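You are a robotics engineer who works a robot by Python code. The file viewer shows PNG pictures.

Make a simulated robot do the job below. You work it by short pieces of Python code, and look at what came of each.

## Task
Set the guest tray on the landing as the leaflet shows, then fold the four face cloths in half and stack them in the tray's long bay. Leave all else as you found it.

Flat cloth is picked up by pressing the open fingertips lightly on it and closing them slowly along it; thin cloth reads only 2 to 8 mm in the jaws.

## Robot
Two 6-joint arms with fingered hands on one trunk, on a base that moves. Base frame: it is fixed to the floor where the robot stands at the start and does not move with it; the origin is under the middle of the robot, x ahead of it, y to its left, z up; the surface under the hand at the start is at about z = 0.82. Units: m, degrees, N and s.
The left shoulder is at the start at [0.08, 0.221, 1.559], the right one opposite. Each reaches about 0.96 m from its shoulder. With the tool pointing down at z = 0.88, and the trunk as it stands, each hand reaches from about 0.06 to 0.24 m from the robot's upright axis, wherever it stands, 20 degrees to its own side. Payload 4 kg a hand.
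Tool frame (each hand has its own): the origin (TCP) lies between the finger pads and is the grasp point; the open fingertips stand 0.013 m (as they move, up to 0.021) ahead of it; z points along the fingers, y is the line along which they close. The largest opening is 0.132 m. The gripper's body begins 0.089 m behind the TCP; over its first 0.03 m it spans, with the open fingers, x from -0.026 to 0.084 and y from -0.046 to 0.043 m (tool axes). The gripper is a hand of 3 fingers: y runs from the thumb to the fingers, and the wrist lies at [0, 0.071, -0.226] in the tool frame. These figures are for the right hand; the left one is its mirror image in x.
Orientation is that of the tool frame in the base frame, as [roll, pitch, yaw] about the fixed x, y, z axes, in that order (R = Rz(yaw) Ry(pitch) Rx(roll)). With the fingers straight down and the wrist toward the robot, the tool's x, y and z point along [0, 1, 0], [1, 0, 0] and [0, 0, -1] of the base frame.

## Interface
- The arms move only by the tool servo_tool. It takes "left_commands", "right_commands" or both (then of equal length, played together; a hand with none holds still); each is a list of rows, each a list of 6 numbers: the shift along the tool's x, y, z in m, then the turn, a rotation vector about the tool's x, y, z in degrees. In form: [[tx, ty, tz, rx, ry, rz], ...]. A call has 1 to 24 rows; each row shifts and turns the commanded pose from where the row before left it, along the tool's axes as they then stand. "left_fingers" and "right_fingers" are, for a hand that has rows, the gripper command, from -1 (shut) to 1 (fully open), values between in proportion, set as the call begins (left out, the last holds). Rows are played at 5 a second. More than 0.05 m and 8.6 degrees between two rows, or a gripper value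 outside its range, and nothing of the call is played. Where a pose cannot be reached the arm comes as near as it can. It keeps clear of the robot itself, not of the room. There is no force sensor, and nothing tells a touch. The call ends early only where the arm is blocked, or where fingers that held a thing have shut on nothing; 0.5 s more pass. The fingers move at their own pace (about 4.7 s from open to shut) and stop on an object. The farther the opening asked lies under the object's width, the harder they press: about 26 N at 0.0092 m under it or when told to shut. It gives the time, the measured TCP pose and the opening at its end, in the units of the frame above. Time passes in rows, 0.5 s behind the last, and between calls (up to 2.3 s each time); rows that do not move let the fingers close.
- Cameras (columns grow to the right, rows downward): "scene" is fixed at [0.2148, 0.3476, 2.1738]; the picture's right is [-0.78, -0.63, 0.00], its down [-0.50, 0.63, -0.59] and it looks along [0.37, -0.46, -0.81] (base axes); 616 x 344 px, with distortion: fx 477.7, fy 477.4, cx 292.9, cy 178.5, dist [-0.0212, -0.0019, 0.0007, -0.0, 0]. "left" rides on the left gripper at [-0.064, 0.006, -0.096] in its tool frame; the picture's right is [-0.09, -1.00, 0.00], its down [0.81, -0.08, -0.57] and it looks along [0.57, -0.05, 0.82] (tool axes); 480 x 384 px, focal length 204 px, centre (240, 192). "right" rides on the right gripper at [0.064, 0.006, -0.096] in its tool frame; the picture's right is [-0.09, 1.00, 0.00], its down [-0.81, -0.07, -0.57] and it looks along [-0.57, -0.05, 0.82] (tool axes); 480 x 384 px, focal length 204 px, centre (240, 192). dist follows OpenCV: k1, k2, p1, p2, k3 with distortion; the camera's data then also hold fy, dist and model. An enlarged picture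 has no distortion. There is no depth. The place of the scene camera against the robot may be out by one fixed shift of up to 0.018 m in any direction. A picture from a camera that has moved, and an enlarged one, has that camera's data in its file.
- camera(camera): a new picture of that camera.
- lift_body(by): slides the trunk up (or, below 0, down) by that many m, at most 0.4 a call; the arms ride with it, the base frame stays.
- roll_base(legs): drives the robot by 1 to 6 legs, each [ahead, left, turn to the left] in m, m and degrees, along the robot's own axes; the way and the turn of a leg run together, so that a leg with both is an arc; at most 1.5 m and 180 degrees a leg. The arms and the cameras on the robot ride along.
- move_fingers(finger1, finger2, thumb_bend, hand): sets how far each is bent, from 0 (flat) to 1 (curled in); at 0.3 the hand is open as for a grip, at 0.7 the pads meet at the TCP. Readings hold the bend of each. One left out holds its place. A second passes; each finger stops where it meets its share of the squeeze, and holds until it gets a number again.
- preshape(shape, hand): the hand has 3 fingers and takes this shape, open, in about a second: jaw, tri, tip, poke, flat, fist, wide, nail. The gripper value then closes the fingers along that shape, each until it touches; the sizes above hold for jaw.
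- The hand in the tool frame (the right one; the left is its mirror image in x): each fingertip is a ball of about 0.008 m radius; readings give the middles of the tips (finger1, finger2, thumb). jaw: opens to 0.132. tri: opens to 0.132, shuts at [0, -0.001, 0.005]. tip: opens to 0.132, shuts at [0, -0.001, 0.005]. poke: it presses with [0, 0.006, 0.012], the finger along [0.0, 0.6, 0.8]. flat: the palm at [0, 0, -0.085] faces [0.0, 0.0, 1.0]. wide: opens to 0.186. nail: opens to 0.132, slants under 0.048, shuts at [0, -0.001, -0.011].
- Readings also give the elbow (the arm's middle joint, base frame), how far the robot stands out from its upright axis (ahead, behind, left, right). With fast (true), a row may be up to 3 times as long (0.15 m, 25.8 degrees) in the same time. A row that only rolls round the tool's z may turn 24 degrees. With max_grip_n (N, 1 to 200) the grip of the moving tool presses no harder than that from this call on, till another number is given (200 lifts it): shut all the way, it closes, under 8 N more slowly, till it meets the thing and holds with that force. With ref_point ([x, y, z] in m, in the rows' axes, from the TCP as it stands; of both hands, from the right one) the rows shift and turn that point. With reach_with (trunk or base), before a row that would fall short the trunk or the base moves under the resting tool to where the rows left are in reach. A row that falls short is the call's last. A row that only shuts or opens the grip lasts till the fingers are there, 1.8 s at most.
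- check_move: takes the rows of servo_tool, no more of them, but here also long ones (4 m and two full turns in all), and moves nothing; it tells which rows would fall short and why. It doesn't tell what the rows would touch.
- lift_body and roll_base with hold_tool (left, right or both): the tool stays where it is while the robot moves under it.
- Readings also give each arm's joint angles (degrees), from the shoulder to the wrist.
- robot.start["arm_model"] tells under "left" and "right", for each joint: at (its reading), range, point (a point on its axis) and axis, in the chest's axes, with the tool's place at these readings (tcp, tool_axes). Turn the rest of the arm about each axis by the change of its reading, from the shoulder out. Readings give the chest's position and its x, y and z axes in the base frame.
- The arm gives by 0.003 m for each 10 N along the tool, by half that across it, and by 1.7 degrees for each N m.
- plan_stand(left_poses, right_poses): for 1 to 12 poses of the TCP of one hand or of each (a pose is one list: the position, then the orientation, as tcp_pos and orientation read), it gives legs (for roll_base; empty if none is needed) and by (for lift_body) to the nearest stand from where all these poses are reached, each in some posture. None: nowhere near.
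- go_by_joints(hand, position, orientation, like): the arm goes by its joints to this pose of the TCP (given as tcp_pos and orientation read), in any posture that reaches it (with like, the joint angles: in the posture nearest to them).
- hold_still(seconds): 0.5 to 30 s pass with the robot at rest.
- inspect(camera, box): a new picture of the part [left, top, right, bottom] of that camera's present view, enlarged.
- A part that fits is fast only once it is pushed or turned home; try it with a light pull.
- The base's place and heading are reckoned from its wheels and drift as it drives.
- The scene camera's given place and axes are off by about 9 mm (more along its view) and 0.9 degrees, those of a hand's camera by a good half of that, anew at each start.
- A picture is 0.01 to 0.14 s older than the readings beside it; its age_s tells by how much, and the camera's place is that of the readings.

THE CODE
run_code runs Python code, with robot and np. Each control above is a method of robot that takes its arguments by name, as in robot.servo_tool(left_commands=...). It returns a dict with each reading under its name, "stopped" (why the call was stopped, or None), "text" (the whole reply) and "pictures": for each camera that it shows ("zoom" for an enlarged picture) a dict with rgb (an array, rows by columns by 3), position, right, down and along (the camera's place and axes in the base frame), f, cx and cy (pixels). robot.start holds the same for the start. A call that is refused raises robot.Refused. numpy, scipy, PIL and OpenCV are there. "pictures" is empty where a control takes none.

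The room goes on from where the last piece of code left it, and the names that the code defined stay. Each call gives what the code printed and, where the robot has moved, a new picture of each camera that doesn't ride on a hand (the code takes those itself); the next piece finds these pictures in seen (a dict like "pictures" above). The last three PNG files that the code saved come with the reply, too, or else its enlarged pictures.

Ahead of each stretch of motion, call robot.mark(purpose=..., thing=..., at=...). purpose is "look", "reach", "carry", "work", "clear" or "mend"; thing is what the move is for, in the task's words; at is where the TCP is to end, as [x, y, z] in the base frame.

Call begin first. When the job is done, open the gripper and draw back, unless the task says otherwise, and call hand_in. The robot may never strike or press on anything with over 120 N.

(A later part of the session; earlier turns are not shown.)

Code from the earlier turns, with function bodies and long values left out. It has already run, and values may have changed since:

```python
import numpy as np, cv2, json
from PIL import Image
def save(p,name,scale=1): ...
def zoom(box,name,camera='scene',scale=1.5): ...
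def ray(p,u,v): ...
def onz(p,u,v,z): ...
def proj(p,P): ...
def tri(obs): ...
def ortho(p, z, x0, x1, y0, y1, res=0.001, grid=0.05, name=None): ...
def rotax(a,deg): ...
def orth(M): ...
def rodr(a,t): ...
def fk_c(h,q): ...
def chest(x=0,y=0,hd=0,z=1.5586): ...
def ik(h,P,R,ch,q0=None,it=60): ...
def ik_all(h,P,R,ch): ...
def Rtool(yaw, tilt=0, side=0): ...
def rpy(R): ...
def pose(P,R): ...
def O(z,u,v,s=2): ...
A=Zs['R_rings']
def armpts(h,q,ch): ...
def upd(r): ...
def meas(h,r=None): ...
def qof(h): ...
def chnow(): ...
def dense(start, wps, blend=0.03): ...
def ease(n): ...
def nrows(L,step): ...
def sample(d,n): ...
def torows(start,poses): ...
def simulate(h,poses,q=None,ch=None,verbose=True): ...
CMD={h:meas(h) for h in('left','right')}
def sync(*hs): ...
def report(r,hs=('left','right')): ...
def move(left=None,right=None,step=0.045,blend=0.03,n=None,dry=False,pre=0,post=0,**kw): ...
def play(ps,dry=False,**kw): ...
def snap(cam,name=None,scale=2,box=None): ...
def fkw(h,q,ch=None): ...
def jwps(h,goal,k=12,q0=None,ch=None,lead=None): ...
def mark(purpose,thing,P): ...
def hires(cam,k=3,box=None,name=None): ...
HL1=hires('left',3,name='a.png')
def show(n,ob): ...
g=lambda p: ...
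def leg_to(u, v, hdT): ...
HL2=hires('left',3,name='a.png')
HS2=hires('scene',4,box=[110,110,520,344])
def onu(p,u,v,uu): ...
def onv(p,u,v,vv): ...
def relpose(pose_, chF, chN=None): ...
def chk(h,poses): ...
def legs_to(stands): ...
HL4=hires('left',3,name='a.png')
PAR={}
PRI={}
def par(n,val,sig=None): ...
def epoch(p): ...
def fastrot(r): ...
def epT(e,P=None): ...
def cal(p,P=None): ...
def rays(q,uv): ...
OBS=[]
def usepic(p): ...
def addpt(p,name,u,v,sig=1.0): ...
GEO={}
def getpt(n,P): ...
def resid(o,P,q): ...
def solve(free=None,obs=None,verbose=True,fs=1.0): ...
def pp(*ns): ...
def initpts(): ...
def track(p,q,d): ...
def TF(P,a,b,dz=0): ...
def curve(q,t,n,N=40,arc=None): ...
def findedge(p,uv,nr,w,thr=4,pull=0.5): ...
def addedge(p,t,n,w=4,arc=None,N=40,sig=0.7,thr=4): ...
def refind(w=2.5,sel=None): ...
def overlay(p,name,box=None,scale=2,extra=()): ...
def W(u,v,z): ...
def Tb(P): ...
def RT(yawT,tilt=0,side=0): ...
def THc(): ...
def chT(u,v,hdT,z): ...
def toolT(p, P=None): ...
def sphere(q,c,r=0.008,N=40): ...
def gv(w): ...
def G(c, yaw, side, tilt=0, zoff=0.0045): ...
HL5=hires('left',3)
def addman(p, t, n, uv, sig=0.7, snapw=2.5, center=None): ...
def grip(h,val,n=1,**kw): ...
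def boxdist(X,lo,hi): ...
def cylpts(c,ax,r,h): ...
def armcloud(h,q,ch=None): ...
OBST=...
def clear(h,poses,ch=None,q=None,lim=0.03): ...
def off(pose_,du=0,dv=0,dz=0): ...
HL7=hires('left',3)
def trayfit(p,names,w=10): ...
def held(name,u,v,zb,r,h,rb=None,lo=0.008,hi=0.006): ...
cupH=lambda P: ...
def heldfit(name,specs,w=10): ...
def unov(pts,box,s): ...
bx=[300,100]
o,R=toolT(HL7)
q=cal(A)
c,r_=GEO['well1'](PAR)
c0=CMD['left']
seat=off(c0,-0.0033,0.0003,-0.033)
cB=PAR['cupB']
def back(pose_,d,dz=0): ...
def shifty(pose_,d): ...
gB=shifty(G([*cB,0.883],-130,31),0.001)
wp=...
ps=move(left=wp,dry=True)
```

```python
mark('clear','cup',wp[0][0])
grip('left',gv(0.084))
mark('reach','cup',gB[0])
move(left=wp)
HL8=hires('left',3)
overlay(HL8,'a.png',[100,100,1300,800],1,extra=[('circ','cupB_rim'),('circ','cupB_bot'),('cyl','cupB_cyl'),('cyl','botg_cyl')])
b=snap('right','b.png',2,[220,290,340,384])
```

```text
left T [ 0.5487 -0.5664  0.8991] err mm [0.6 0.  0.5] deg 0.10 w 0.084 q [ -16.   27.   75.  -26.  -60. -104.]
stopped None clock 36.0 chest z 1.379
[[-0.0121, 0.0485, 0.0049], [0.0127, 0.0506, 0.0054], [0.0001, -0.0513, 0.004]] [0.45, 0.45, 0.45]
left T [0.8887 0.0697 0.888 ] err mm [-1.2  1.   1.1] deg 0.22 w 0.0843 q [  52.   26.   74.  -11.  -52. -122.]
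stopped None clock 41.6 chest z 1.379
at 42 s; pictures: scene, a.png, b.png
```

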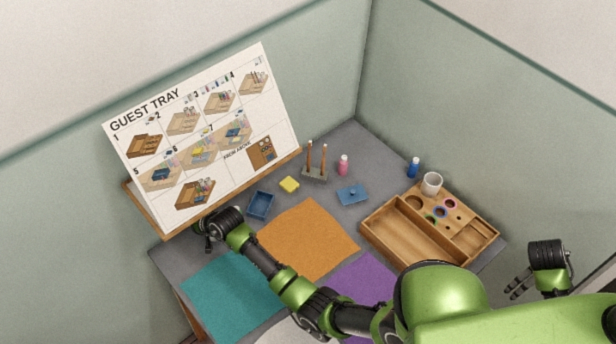

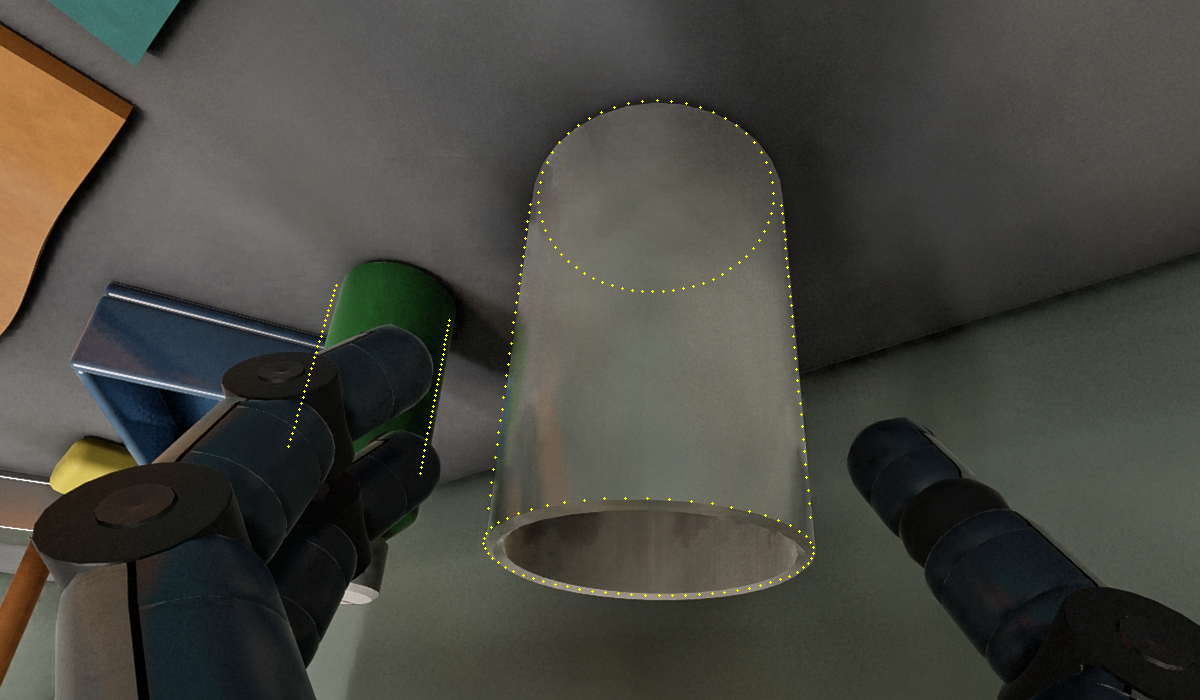

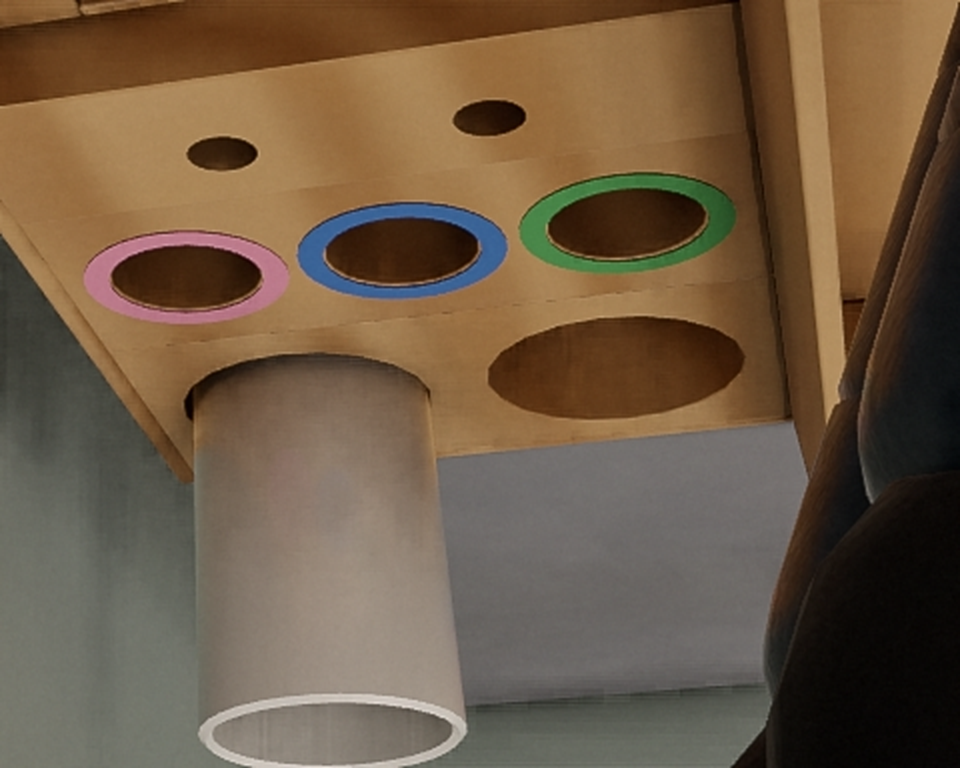

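```python
for n,t,a in(('cupB_cyl','cyl',None),('cupB_bot','circ',(-50,50))): addedge(HL8,t,n,w=4,arc=a,thr=2,sig=1.2)
addman(HL8,'circ','cupB_rim',[(660,689),(700,697),(750,700),(800,698),(850,690)],snapw=0,sig=1.5)
addpt(HL8,'oFL',233,205,2)
solve(); pp('cam_left','cupB','zt','cupd')
grip('left',-1,max_grip_n=10)
HL9=hires('left',3,box=[130,40,360,260])
def inhand(name,p,u,v,r,h,rb=None,w=8,arcs=(-55,55),**kw):
    PAR.pop(name,None); held(name,u,v,PAR['zt'][0],r,h,rb,**kw); PRI[name]=(PAR[name].copy(),np.array([0.004,0.004,0.0003,0.03,0.01]))
    d=cal(p)['position']-PAR[name][:3]; PRI[name][1][3:]=0.02
    heldfit(name,[(p,'cyl','_cyl',None),(p,'circ','_bot',arcs)],w=w)
    o,R=toolT(p); b=R.T@(PAR[name][:3]-o); a=R.T@np.array([*PAR[name][3:],1.0]); print(name,PAR[name].round(4),'in tool',b.round(4)); return b,a/np.linalg.norm(a)
hb,ha=inhand('hB',HL9,*PAR['cupB'],lambda P:P['cupd'][0],cupH,lambda P:P['cupb'][0])
overlay(HL9,'a.png',scale=1.5,extra=[('circ','hB_rim')])
```

```text
iters 11 bad [(24, 'hb2', 2.2), (30, 'cupA_rim', 2.6), (40, 'oFL', 3.5)]
cam_left [-0.0059, 0.0006, -0.004, -0.0013, 0.0017, 0.0066] sd [0.9, 1.5, 1.0, 1.3, 1.3, 1.1]
cupB [0.8921, 0.0684] sd [0.8, 0.9]
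zt [0.8203] sd [1.7]
cupd [0.0299, 0.9084] sd [0.1, 1.7]
left T [0.8887 0.0696 0.8878] err mm [-1.1  0.9  0.9] deg 0.22 w 0.0525 q [  52.   26.   74.  -11.  -52. -122.]
stopped None clock 43.6 chest z 1.379
[[-0.0122, 0.0321, 0.0043], [0.0121, 0.0319, 0.005], [0.0005, -0.0363, 0.005]] [0.55, 0.56, 0.52]
iters 7 bad []
hB [ 0.8926  0.069   0.8204 -0.0029 -0.0012] in tool [-0.0316 -0.002   0.0597]
at 44 s; pictures: scene, a.png
```

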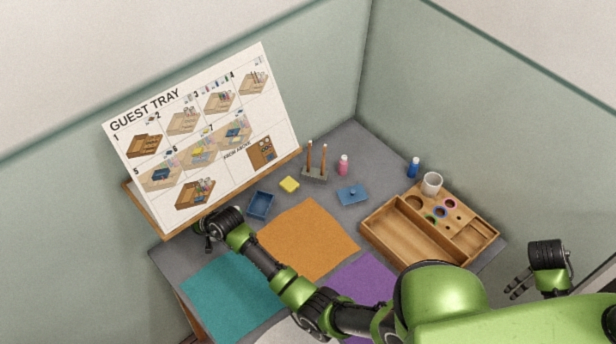

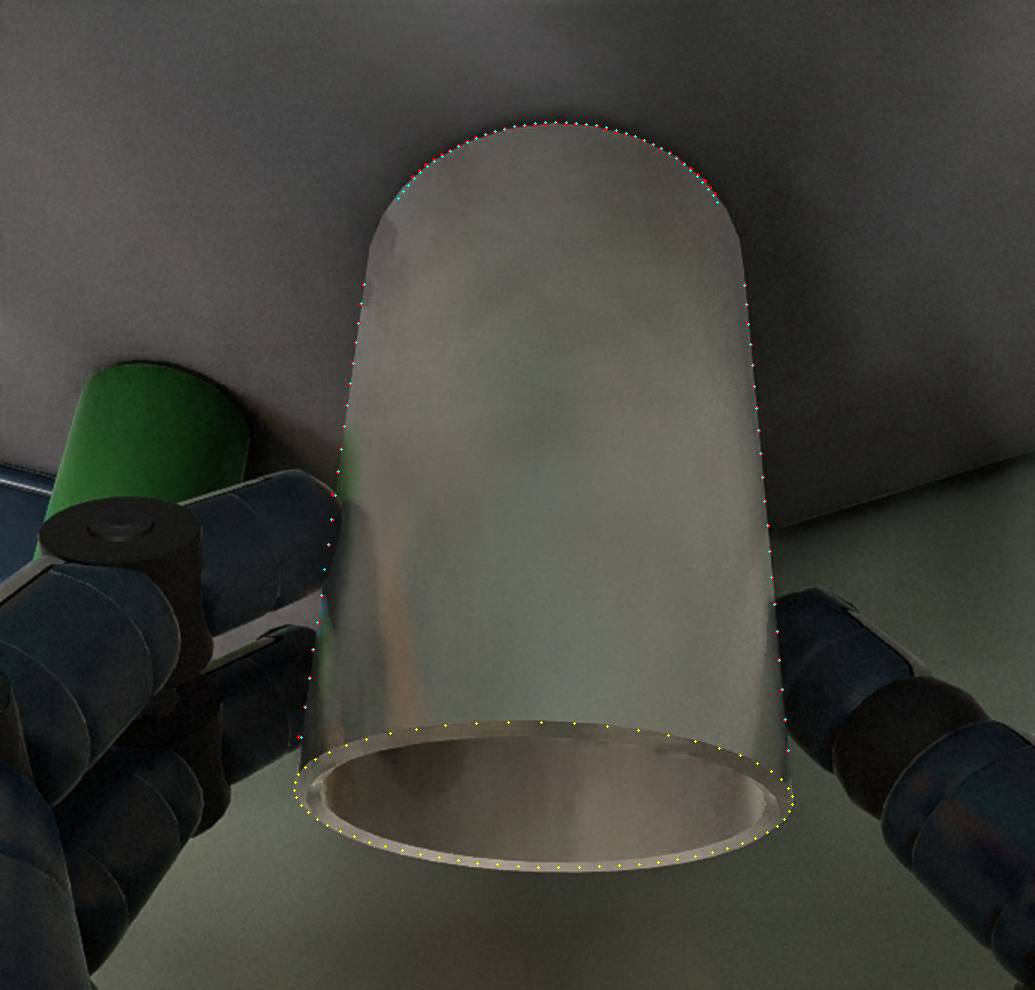

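```python
def placepose(b,a,target,yaw,side,tilt=0):
    R=RT(yaw,tilt,side); aw=R@a; k=np.cross(aw,[0,0,1.]); R=fastrot(k)@R
    return W(*target)-R@b,R
def hoverfit(name,b,a,r,h,rb=None,trayL=(),trayR=(),boxL=[40,0,400,260],boxR=[220,280,350,384],arcs=(-55,55),w=4,**kw):
    pl=hires('left',3,box=boxL); pr=hires('right',6,box=boxR)
    trayfit(pl,trayL,w=6); trayfit(pr,trayR,w=6)
    sel=lambda o:o['p'] is pl or o['p'] is pr; ks=['pp_left_%s'%pl['clock'],'pp_right_%s'%pr['clock']]
    solve(ks,[o for o in OBS if sel(o)],verbose=False); refind(2.5,sel); solve(ks,[o for o in OBS if sel(o)])
    o,R=toolT(pl); B_=o+R@b; aw=R@a; PAR.pop(name,None); held(name,*B_,r,h,rb,**kw); PAR[name][3:]=aw[:2]/aw[2]; PRI[name]=(PAR[name].copy(),np.array([0.003,0.003,0.002,0.03,0.03])); print('predicted',PAR[name].round(4))
    heldfit(name,[(pl,'cyl','_cyl',None),(pr,'cyl','_cyl',None),(pl,'circ','_bot',arcs),(pr,'circ','_bot',arcs)],w=w)
    pp(name,*ks); overlay(pl,'a.png',scale=1.3); overlay(pr,'b.png',scale=1.5); return pl,pr
OBS[:]=[o for o in OBS if not o['n'].startswith('hB_')]
w1=GEO['well1'](PAR)[0]
hov=placepose(hb,ha,w1+[0,0,0.008],180,31)
wp=[back(CMD['left'],0.006,0.006),off(CMD['left'],-0.05,0.01,0.014),G([0.73,0.03,0.945],-135,31),G([0.63,-0.22,0.985],-158,31),off(hov,0.006,0.06,0.056),off(hov,0,0,0.05),hov]
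ps=move(left=wp,dry=True,step=0.04,blend=0.02); clear('left',ps['left']); print([Tb(p[0]).round(3).tolist() for p in ps['left'][-6:]])
mark('carry','cup',off(hov,0,0,-0.032)[0])
move(left=wp,step=0.04,blend=0.02)
pl,pr=hoverfit('hB2',hb,ha,lambda P:P['cupd'][0],cupH,lambda P:P['cupb'][0],trayL=['out_blue','out_pink','hole2',('well1',(50,100)),('well1',(-100,-50))],trayR=['out_blue','out_pink','out_green','hole1','hole2',('well1',(-100,100))])
print('offset',(GEO['well1'](PAR)[0]-PAR['hB2'][:3]).round(4))
```

```text
rows 22
left ik err 0.0000 max dq 9 qend [ -11.   18.   94.  -20.  -67. -112.] qmin [ -11.    1.   78.  -20.  -80. -129.] qmax [  53.   25.  125.   -7.  -54. -112.] elbow zmin 1.00 vmin -0.10 wrist vmin -0.370
every row is in reach
left fingertips at the last pose, as now bent (base frame): [[0.405, -0.579, 0.921], [0.401, -0.599, 0.933], [0.47, -0.603, 0.928]]
clear left {('drum', 'shelf'): (0.025, 0)}
[[0.574, -0.375, 0.987], [0.561, -0.411, 0.986], [0.554, -0.448, 0.984], [0.55, -0.481, 0.976], [0.55, -0.486, 0.947], [0.55, -0.486, 0.93]]
left T [ 0.5488 -0.4863  0.9314] err mm [-1.  -0.6  1.2] deg 0.29 w 0.0525 q [ -11.   17.   95.  -20.  -68. -112.]
stopped None clock 49.0 chest z 1.379
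iters 4 bad []
predicted [ 0.5508 -0.4893  0.8637 -0.0026 -0.004 ]
iters 8 bad []
hB2 [0.5511, -0.4883, 0.8638, -0.0036, -0.0] sd [0.1, 0.1, 0.1, 2.4, 3.4]
pp_left_49.0 [0.0001, 0.0, -0.0002, 0.0002, 0.0001, -0.0005] sd [0.1, 0.2, 0.2, 0.7, 0.7, 0.7]
pp_right_49.0 [0.0003, 0.0, 0.0001, 0.0002, 0.0003, 0.0] sd [0.3, 0.3, 0.3, 0.6, 0.6, 0.6]
offset [ 0.0005 -0.0007 -0.0091]
at 49 s; pictures: scene, a.png, b.png
```

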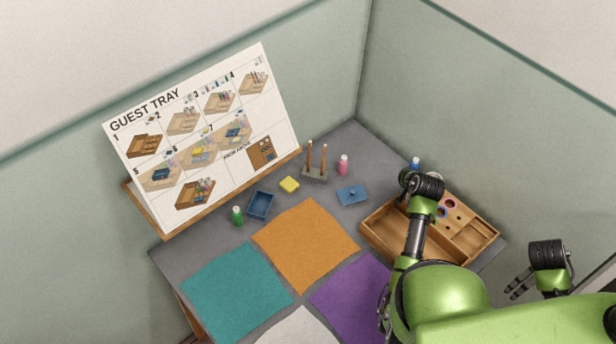

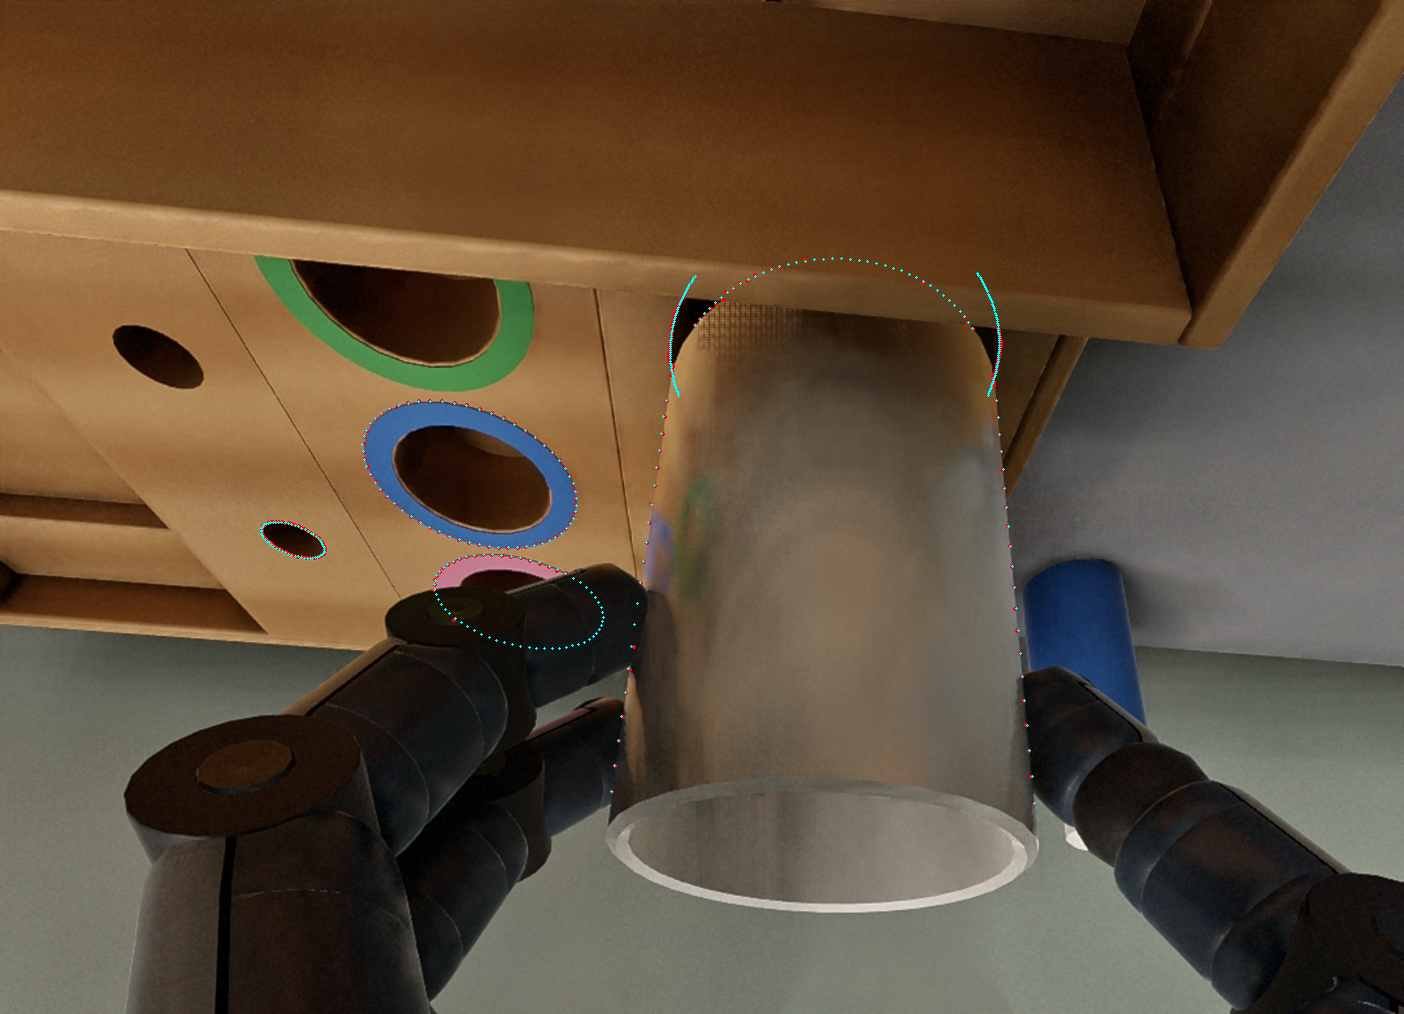

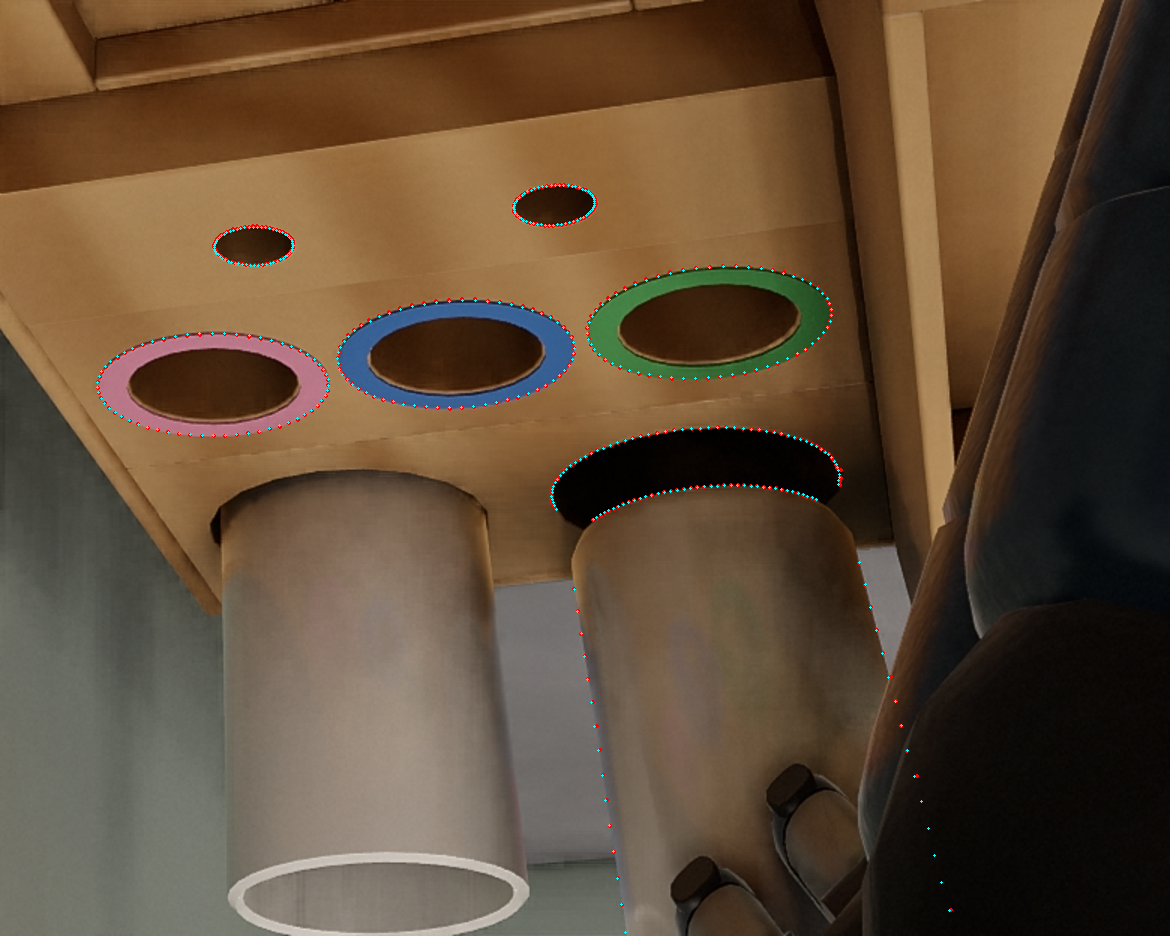

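```python
OBS[:]=[o for o in OBS if not o['n'].startswith('hB')]
c0=CMD['left']; seat=off(c0,0.0005,-0.0007,-0.0328)
mark('carry','cup',seat[0])
move(left=[off(c0,0.0005,-0.0007,-0.004),seat],step=0.008,blend=0.002)
b=snap('right','a.png',2,[220,290,340,384])
def intool(p,u,v,x):
    o,R=toolT(p); c,d=ray(cal(p),u,v); c=R.T@(c-o); d=R.T@d; return (c+d*(x-c[0])/d[0]).round(4)
for p,pts in((HL4,[(234,604),(295,469),(1223,730)]),(HL5,[(234,604),(376,470),(1257,742)]),(HL7,[(317,588),(479,468),(1218,728)])):
    print('knuckle',intool(p,*pts[0],-0.0245),'distal',intool(p,*pts[1],-0.0225),'thumb kn',intool(p,*pts[2],-0.014))
print('rim of knuckle',intool(HL7,226,607,-0.0235),intool(HL7,406,583,-0.0235),'distal',intool(HL7,426,478,-0.022),intool(HL7,531,472,-0.022),'thumb',intool(HL7,1128,700,-0.013),intool(HL7,1310,770,-0.013))
q=cal(HL7); print('bottle: body top',[ (z,proj(q,np.r_[PAR['botb']+[0,0.0158],z]).round(0).tolist()) for z in(0.884,0.887,0.89)],'cap bottom',[ (z,proj(q,np.r_[PAR['botb']+[0,0.011],z]).round(0).tolist()) for z in(0.894,0.897,0.909)])
```

```text
left T [ 0.55   -0.4862  0.8989] err mm [-0.3  0.2  1.5] deg 0.29 w 0.0525 q [ -11.   16.   91.  -21.  -63. -110.]
stopped None clock 50.9 chest z 1.379
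knuckle [-0.0245  0.0545 -0.0534] distal [-0.0225  0.0667 -0.0217] thumb kn [-0.014  -0.0521 -0.0522]
knuckle [-0.0245  0.0542 -0.0538] distal [-0.0225  0.0561 -0.0207] thumb kn [-0.014  -0.0548 -0.054 ]
knuckle [-0.0245  0.0484 -0.0499] distal [-0.0225  0.0428 -0.0165] thumb kn [-0.014  -0.0529 -0.0519]
rim of knuckle [-0.0235  0.056  -0.0526] [-0.0235  0.041  -0.0468] distal [-0.022   0.0493 -0.0199] [-0.022   0.0354 -0.0155] thumb [-0.013  -0.045  -0.0472] [-0.013  -0.0612 -0.0566]
bottle: body top [(0.884, [1121.0, 428.0]), (0.887, [1124.0, 438.0]), (0.89, [1127.0, 448.0])] cap bottom [(0.894, [1118.0, 472.0]), (0.897, [1121.0, 482.0]), (0.909, [1132.0, 524.0])]
at 51 s; pictures: scene, a.png
```

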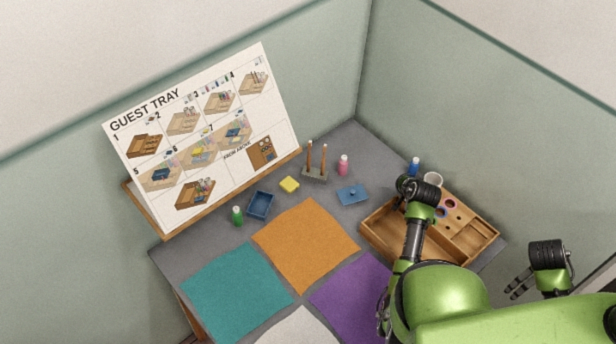

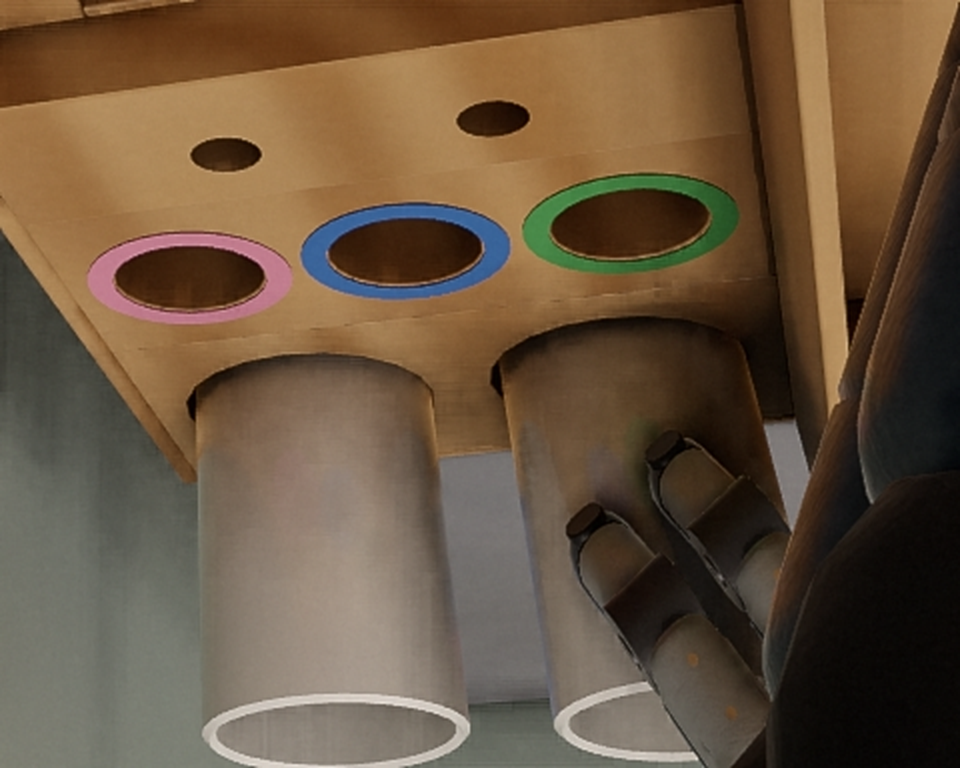

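```python
HS3=hires('scene',6,box=[270,130,373,215],name=None); save(HS3,'a.png',2)
Image.fromarray(HL2['rgb'][270:560,0:380]).resize((1140,870),Image.BICUBIC).save('b.png')
cS=cal(HS2);c2=cal(HL2);c4=cal(HL4);c1=cal(HL1)
for n,ob in dict(farTop=[(cS,799,135),(c2,127,535),(c4,12,795)],farHole=[(cS,793,243),(c2,208,375),(c4,118,574),(c1,141,403)],nearTop=[(cS,859,150),(c2,31,508)],nearHole=[(cS,849,258),(c2,127,340),(c4,18,547),(c1,64,354)]).items():
    X,e=tri(ob); print(n,X.round(4),e)
```

```text
farTop [ 0.8742 -0.3091  0.999 ] [0.0019, 0.0014, 0.0014]
farHole [ 0.8755 -0.3115  0.8511] [0.0004, 0.0013, 0.0006, 0.0012]
nearTop [ 0.8311 -0.3341  1.0008] [0.0022, 0.0022]
nearHole [ 0.8331 -0.3383  0.8506] [0.0007, 0.0005, 0.0004, 0.0007]
at 51 s; pictures: a.png, b.png
```

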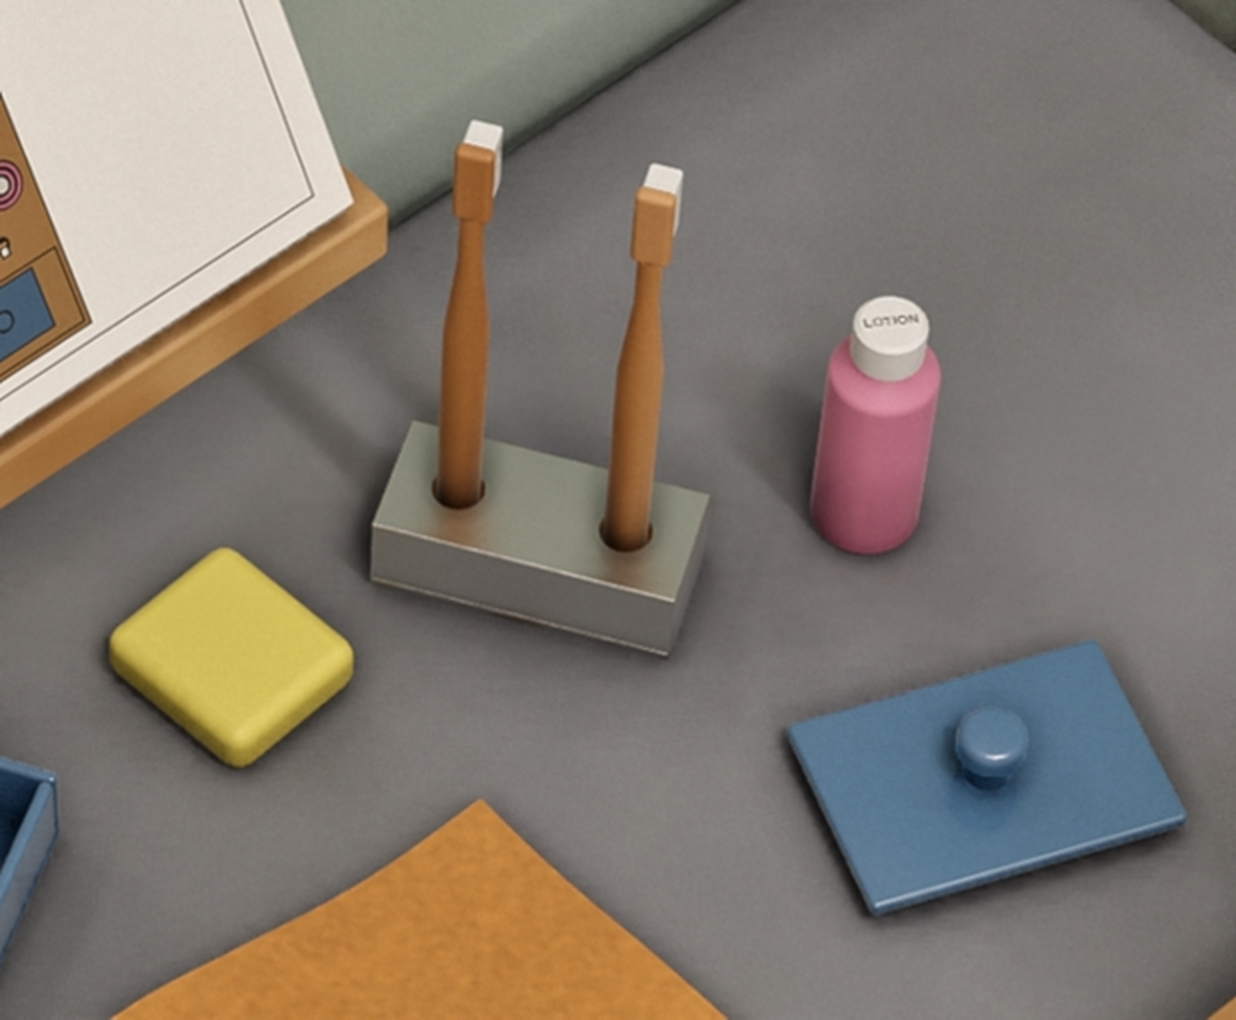

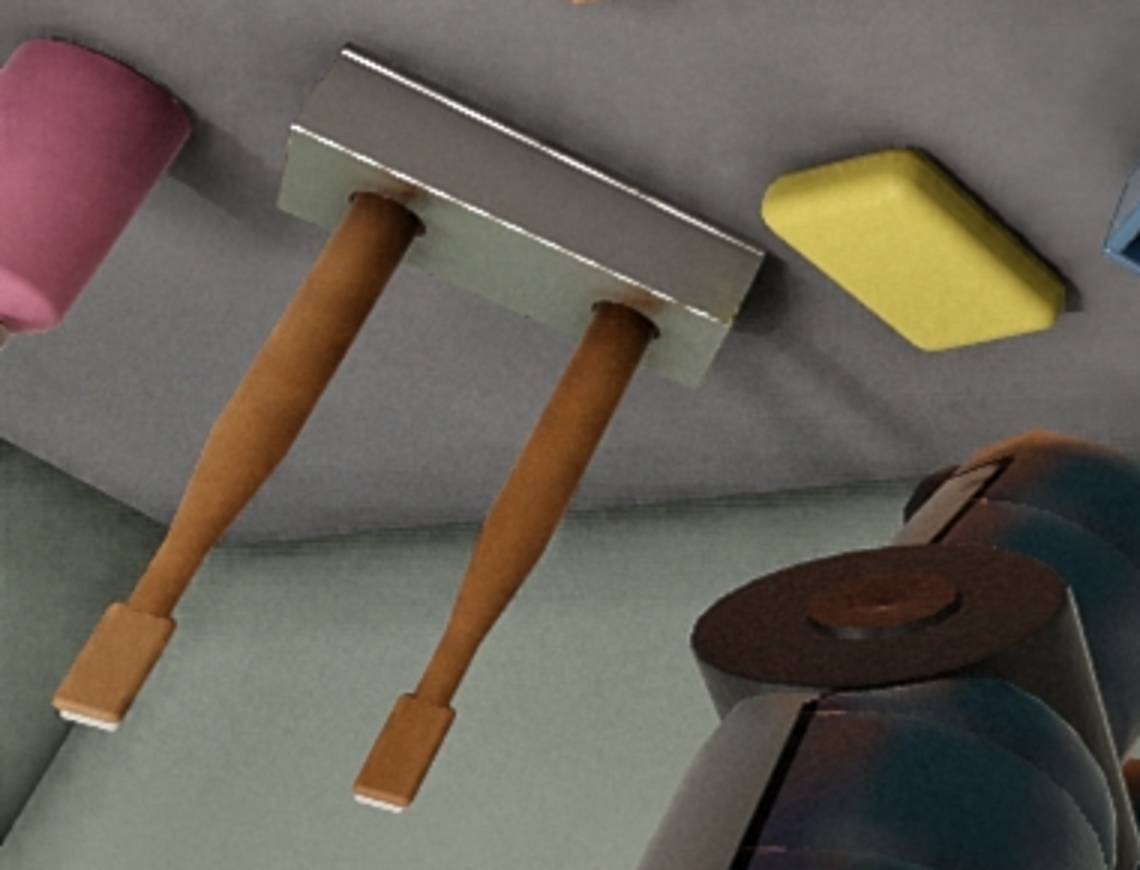

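```python
def handspheres(h,w):
    # spheres (tool frame) for opening w
    s=1 if h=='right' else -1; t=w/2+0.008
    yd=np.interp(t,[0.008,0.032,0.051,0.074],[0.024,0.043,0.056,0.067]); zd=np.interp(t,[0.008,0.032,0.051,0.074],[-0.013,-0.0165,-0.0207,-0.0217])
    yk=np.interp(t,[0.008,0.032,0.051,0.074],[0.036,0.049,0.0545,0.0545]); S=[]
    for x,sg,r in((0.012,1,0.0085),(-0.012,1,0.0085),(0,-1,0.010)):
        J=np.array([[x,sg*t,0.005],[x,sg*yd,zd],[x,sg*yk,-0.051],[x,sg*0.035,-0.09]])
        for i in range(3):
            for a in np.linspace(0,1,4,endpoint=False): S.append([*(J[i]+a*(J[i+1]-J[i])),0.008 if i==0 and a<0.3 else r+0.001])
    for x in(-0.018,0,0.018):
        for y in(-0.036,-0.012,0.012,0.036):
            for z in(-0.095,-0.115,-0.135): S.append([x,y,z,0.011])
    for x in(0.04,0.055,0.072):
        for z in(-0.1,-0.112): S.append([s*x,0.006,z,0.014])
    return np.array(S)
CYL={'brushF':(0.875,-0.311,0.009,1.003),'brushN':(0.832,-0.337,0.009,1.003),'cup2':(0.552,-0.567,0.03,0.92),'cup1':(0.5516,-0.489,0.03,0.92),'botg':(*PAR['botg'],0.016,0.91),'botb':(*PAR['botb'],0.016,0.91),'botp':(*PAR['botp'],0.016,0.91),'knob':(0.717,-0.371,0.012,0.85)}
OBST.pop('brushes',None); OBST.pop('bay',None)
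OBST.update(divider=([0.299,-0.4485,0.8],[0.598,-0.442,0.8935]),bayL=([0.299,-0.29,0.8],[0.598,-0.283,0.8935]),bayN=([0.299,-0.448,0.8],[0.305,-0.283,0.8935]),bayF=([0.591,-0.448,0.8],[0.598,-0.283,0.8935]),deck=([0.39,-0.612,0.8],[0.598,-0.448,0.855]))
def dists(X,r,skip=()):
    out={}
    for n,(lo,hi) in OBST.items():
        if n not in skip: out[n]=float((boxdist(X,lo,hi)-r).min())
    for n,(u,v,rr,zt) in CYL.items():
        if n not in skip:
            a=np.hypot(X[:,0]-u,X[:,1]-v)-rr; b=X[:,2]-zt; out[n]=float((np.where((a<0)&(b<0),np.maximum(a,b),np.hypot(np.maximum(a,0),np.maximum(b,0)))-r).min())
    return out
def handclear(h,pose_,w,skip=()):
    S=handspheres(h,w); return dists(Tb(S[:,:3]@pose_[1].T+pose_[0]),S[:,3],skip)
def clear(h,poses,w=0.06,ch=None,q=None,lim=0.02,skip=(),carry=None):
    qs,e=simulate(h,poses,q=q,ch=ch,verbose=False); best={}
    for i,(qq,ps_) in enumerate(zip(qs,poses)):
        D={k:dists(X,0,skip) for k,X in armcloud(h,qq,ch).items() if k!='cam'}; D['hand']=handclear(h,ps_,w,skip)
        if carry is not None: D['load']=dists(Tb(carry[:,:3]@ps_[1].T+ps_[0]),carry[:,3],tuple(skip)+('table',))
        for k,d in D.items():
            for n,x in d.items():
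                if x<best.get((k,n),(lim,))[0]: best[(k,n)]=(round(x,3),i)
    print('clear',h,best)
def chz(z): c,R=chnow(); return np.array([c[0],c[1],z]),R
for side in(12,18,24):
    for yaw in(-110,-120,-130,-140,-150,-160):
        g=G([*PAR['botp'],0.878],yaw,side); d=handclear('left',g,0.05,('botp',)); k=min(d,key=d.get); row=[]
        for z in(1.379,1.34,1.30):
            q,e=ik('left',*g,chz(z),[7,39,53,-34,-55,-91]); row.append(round(q[2]) if e<1e-3 else None)
        print(side,yaw,k,round(d[k],3),row)
```

```text
12 -110 brushN 0.01 [None, None, None]
12 -120 brushN 0.007 [None, None, None]
12 -130 brushN 0.009 [None, None, 18]
12 -140 brushN 0.01 [None, 15, 33]
12 -150 brushN 0.004 [None, 31, 40]
12 -160 brushN 0.002 [22, 37, 45]
18 -110 brushN 0.012 [None, None, None]
18 -120 brushN 0.007 [None, None, 30]
18 -130 brushN 0.006 [None, 30, 40]
18 -140 brushN 0.01 [26, 39, 47]
18 -150 brushN 0.002 [34, 44, 51]
18 -160 brushN -0.008 [38, 47, 53]
24 -110 brushN 0.014 [None, None, 32]
24 -120 brushN 0.008 [None, 34, 43]
24 -130 brushN 0.004 [33, 44, 51]
24 -140 brushN 0.005 [41, 49, 56]
24 -150 brushN 0.002 [45, 53, 59]
24 -160 brushN -0.008 [47, 54, 60]
at 51 s; pictures: none, as the robot has not moved
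```

```python
gP=shifty(G([*PAR['botp'],0.878],-126,20),-0.0015)
preP=off(gP,0,0,0.045)
wp=[off(CMD['left'],0,0.004,0.055),G([0.66,-0.46,0.955],-150,26),off(gP,-0.05,-0.008,0.06),preP]
ps=move(left=wp,dry=True); clear('left',ps['left'],w=0.06,skip=('cup1',)); print([Tb(p[0]).round(3).tolist() for p in ps['left']])
print({k:round(v,3) for k,v in handclear('left',gP,0.05).items() if v<0.02})
pk=GEO['in_pink'](PAR)[0]
for yaw in(185,195,205):
    g=G([pk[0],pk[1],0.889],yaw,20); print(yaw,{k:round(v,3) for k,v in handclear('left',g,0.042).items() if v<0.02})
```

```text
rows 11
left ik err 0.0000 max dq 12 qend [  2.  54.  33. -43. -77. -70.] qmin [ -11.   17.   33.  -43.  -87. -113.] qmax [  2.  54.  96. -20. -65. -70.] elbow zmin 1.03 vmin -0.19 wrist vmin -0.429
every row is in reach
left fingertips at the last pose, as now bent (base frame): [[0.673, -0.588, 0.92], [0.688, -0.604, 0.928], [0.732, -0.55, 0.925]]
clear left {('hand', 'brushN'): (0.003, 10), ('hand', 'botp'): (0.014, 9)}
[[0.55, -0.485, 0.917], [0.555, -0.482, 0.948], [0.58, -0.476, 0.954], [0.607, -0.47, 0.956], [0.634, -0.464, 0.958], [0.663, -0.456, 0.958], [0.693, -0.444, 0.953], [0.724, -0.432, 0.948], [0.756, -0.419, 0.942], [0.789, -0.412, 0.933], [0.808, -0.409, 0.927]]
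{'brushN': 0.004, 'botp': 0.009}
185 {'cup2': -0.004}
195 {'cup2': 0.0}
205 {'cup2': 0.006}
at 51 s; pictures: scene
```

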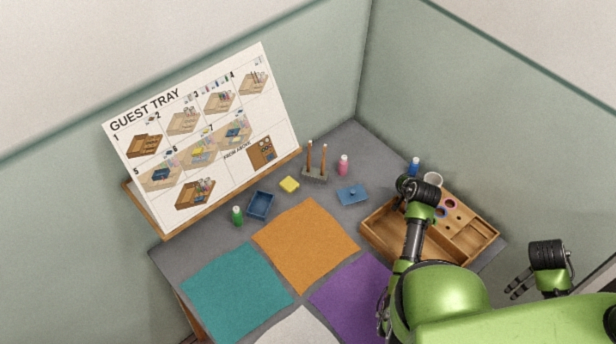

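```python
for side in(14,17,20):
    for yaw in(-135,-139,-143,-147):
        g=shifty(G([*PAR['botp'],0.878],yaw,side),-0.0015); ds=[handclear('left',off(g,*o),0.048,('botp',))['brushN'] for o in((0,0,0),(0,0,0.02),(0,0,0.045),(-0.015,-0.004,0.048),(-0.03,-0.008,0.05),(-0.05,-0.014,0.055))]
        q,e=ik('left',*off(g,0,0,0.045),chnow(),[7,39,53,-34,-55,-91]); print(side,yaw,np.round(ds,3),round(q[2]) if e<1e-3 else None)
```

```text
14 -135 [0.009 0.009 0.009 0.015 0.026 0.044] 23
14 -139 [0.009 0.009 0.012 0.016 0.026 0.043] 29
14 -143 [0.006 0.006 0.01  0.018 0.026 0.043] 33
14 -147 [0.003 0.004 0.008 0.02  0.027 0.043] 36
17 -135 [0.007 0.007 0.007 0.014 0.026 0.044] 34
17 -139 [0.009 0.009 0.009 0.015 0.025 0.043] 37
17 -143 [0.006 0.006 0.009 0.016 0.025 0.042] 40
17 -147 [0.003 0.003 0.006 0.018 0.026 0.042] 42
20 -135 [0.005 0.005 0.005 0.014 0.026 0.045] 41
20 -139 [0.007 0.007 0.007 0.014 0.025 0.043] 43
20 -143 [0.006 0.007 0.008 0.014 0.024 0.042] 46
20 -147 [0.003 0.003 0.005 0.016 0.025 0.041] 47
at 51 s; pictures: none, as the robot has not moved
```

```python
gP=shifty(G([*PAR['botp'],0.878],-138,16),-0.002); preP=off(gP,0,0,0.042)
up=off(CMD['left'],0,0.004,0.05)
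mark('clear','cup',up[0]); move(left=[up],pre=3,step=0.03,left_fingers=gv(0.078))
wp=[G([0.66,-0.46,0.955],-156,23),off(gP,-0.05,-0.014,0.056),preP]
mark('reach','pink bottle',gP[0]); move(left=wp,left_fingers=gv(0.048),step=0.04)
HL10=hires('left',3)
addedge(HL10,'cyl','botp_cyl',w=8)
overlay(HL10,'a.png',scale=1,extra=[('cyl','botp_cyl'),np.array([[0.832,-0.337,z] for z in np.linspace(0.85,1.0,30)])])
```

```text
left T [ 0.5505 -0.4826  0.9486] err mm [ 0.1 -0.2  1.2] deg 0.37 w 0.0777 q [ -11.   18.   98.  -20.  -70. -114.]
stopped None clock 53.3 chest z 1.379
left T [ 0.8094 -0.4089  0.926 ] err mm [0.1 0.3 1.7] deg 0.23 w 0.048 q [  4.  53.  37. -40. -73. -85.]
stopped None clock 56.0 chest z 1.379
at 56 s; pictures: scene, a.png
```

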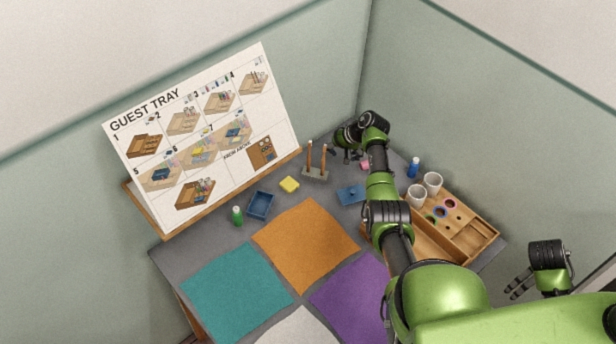

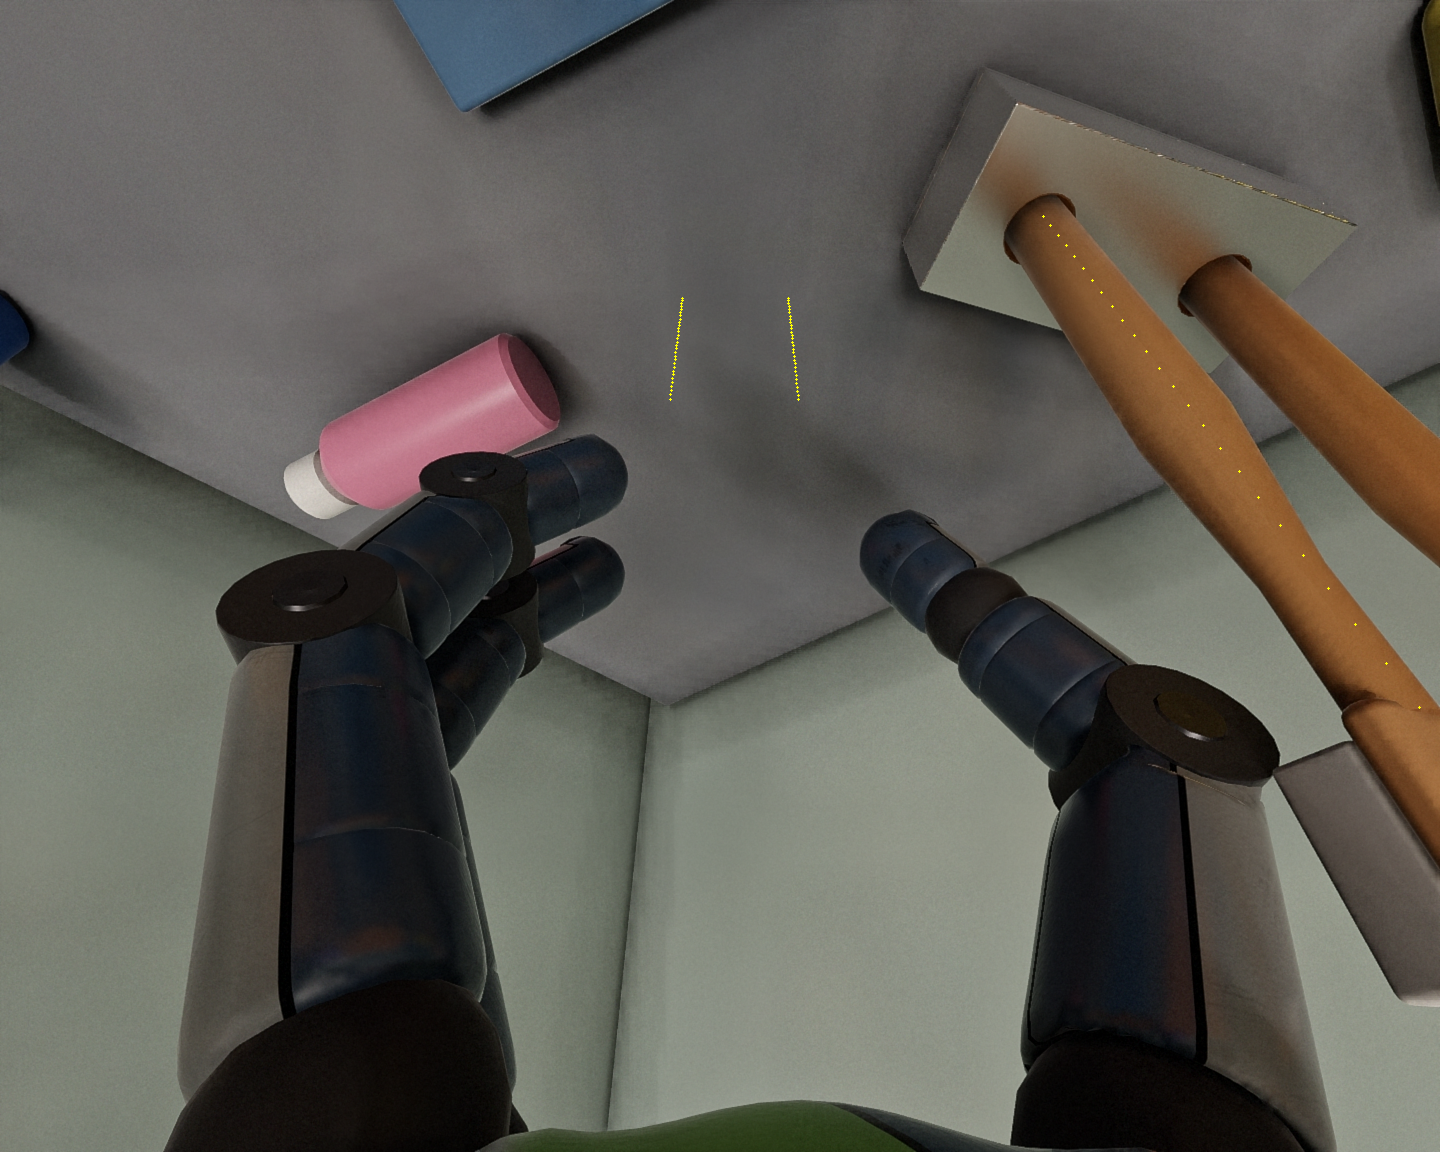

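```python
OBS[:]=[o for o in OBS if o['p'] is not HL10]
HS4=hires('scene',6,box=[330,120,433,215]); save(HS4,'b.png',2)
HL11=hires('left',3); HR11=hires('right',3)
q=cal(HL11); zc=PAR['zt'][0]+0.0158
print('bottom',onz(q,530,380,zc).round(4),'cap',onz(q,305,490,zc).round(4))
ortho_=ortho(q,zc,0.6,1.0,-0.68,-0.25,0.0005,0.05,'a.png')
Image.fromarray(HR11['rgb'][800:,600:]).resize((1260,528)).save('c.png')
```

```text
bottom [ 0.7798 -0.4728  0.8361] cap [ 0.7492 -0.5781  0.8361]
at 56 s; pictures: b.png, a.png, c.png
```

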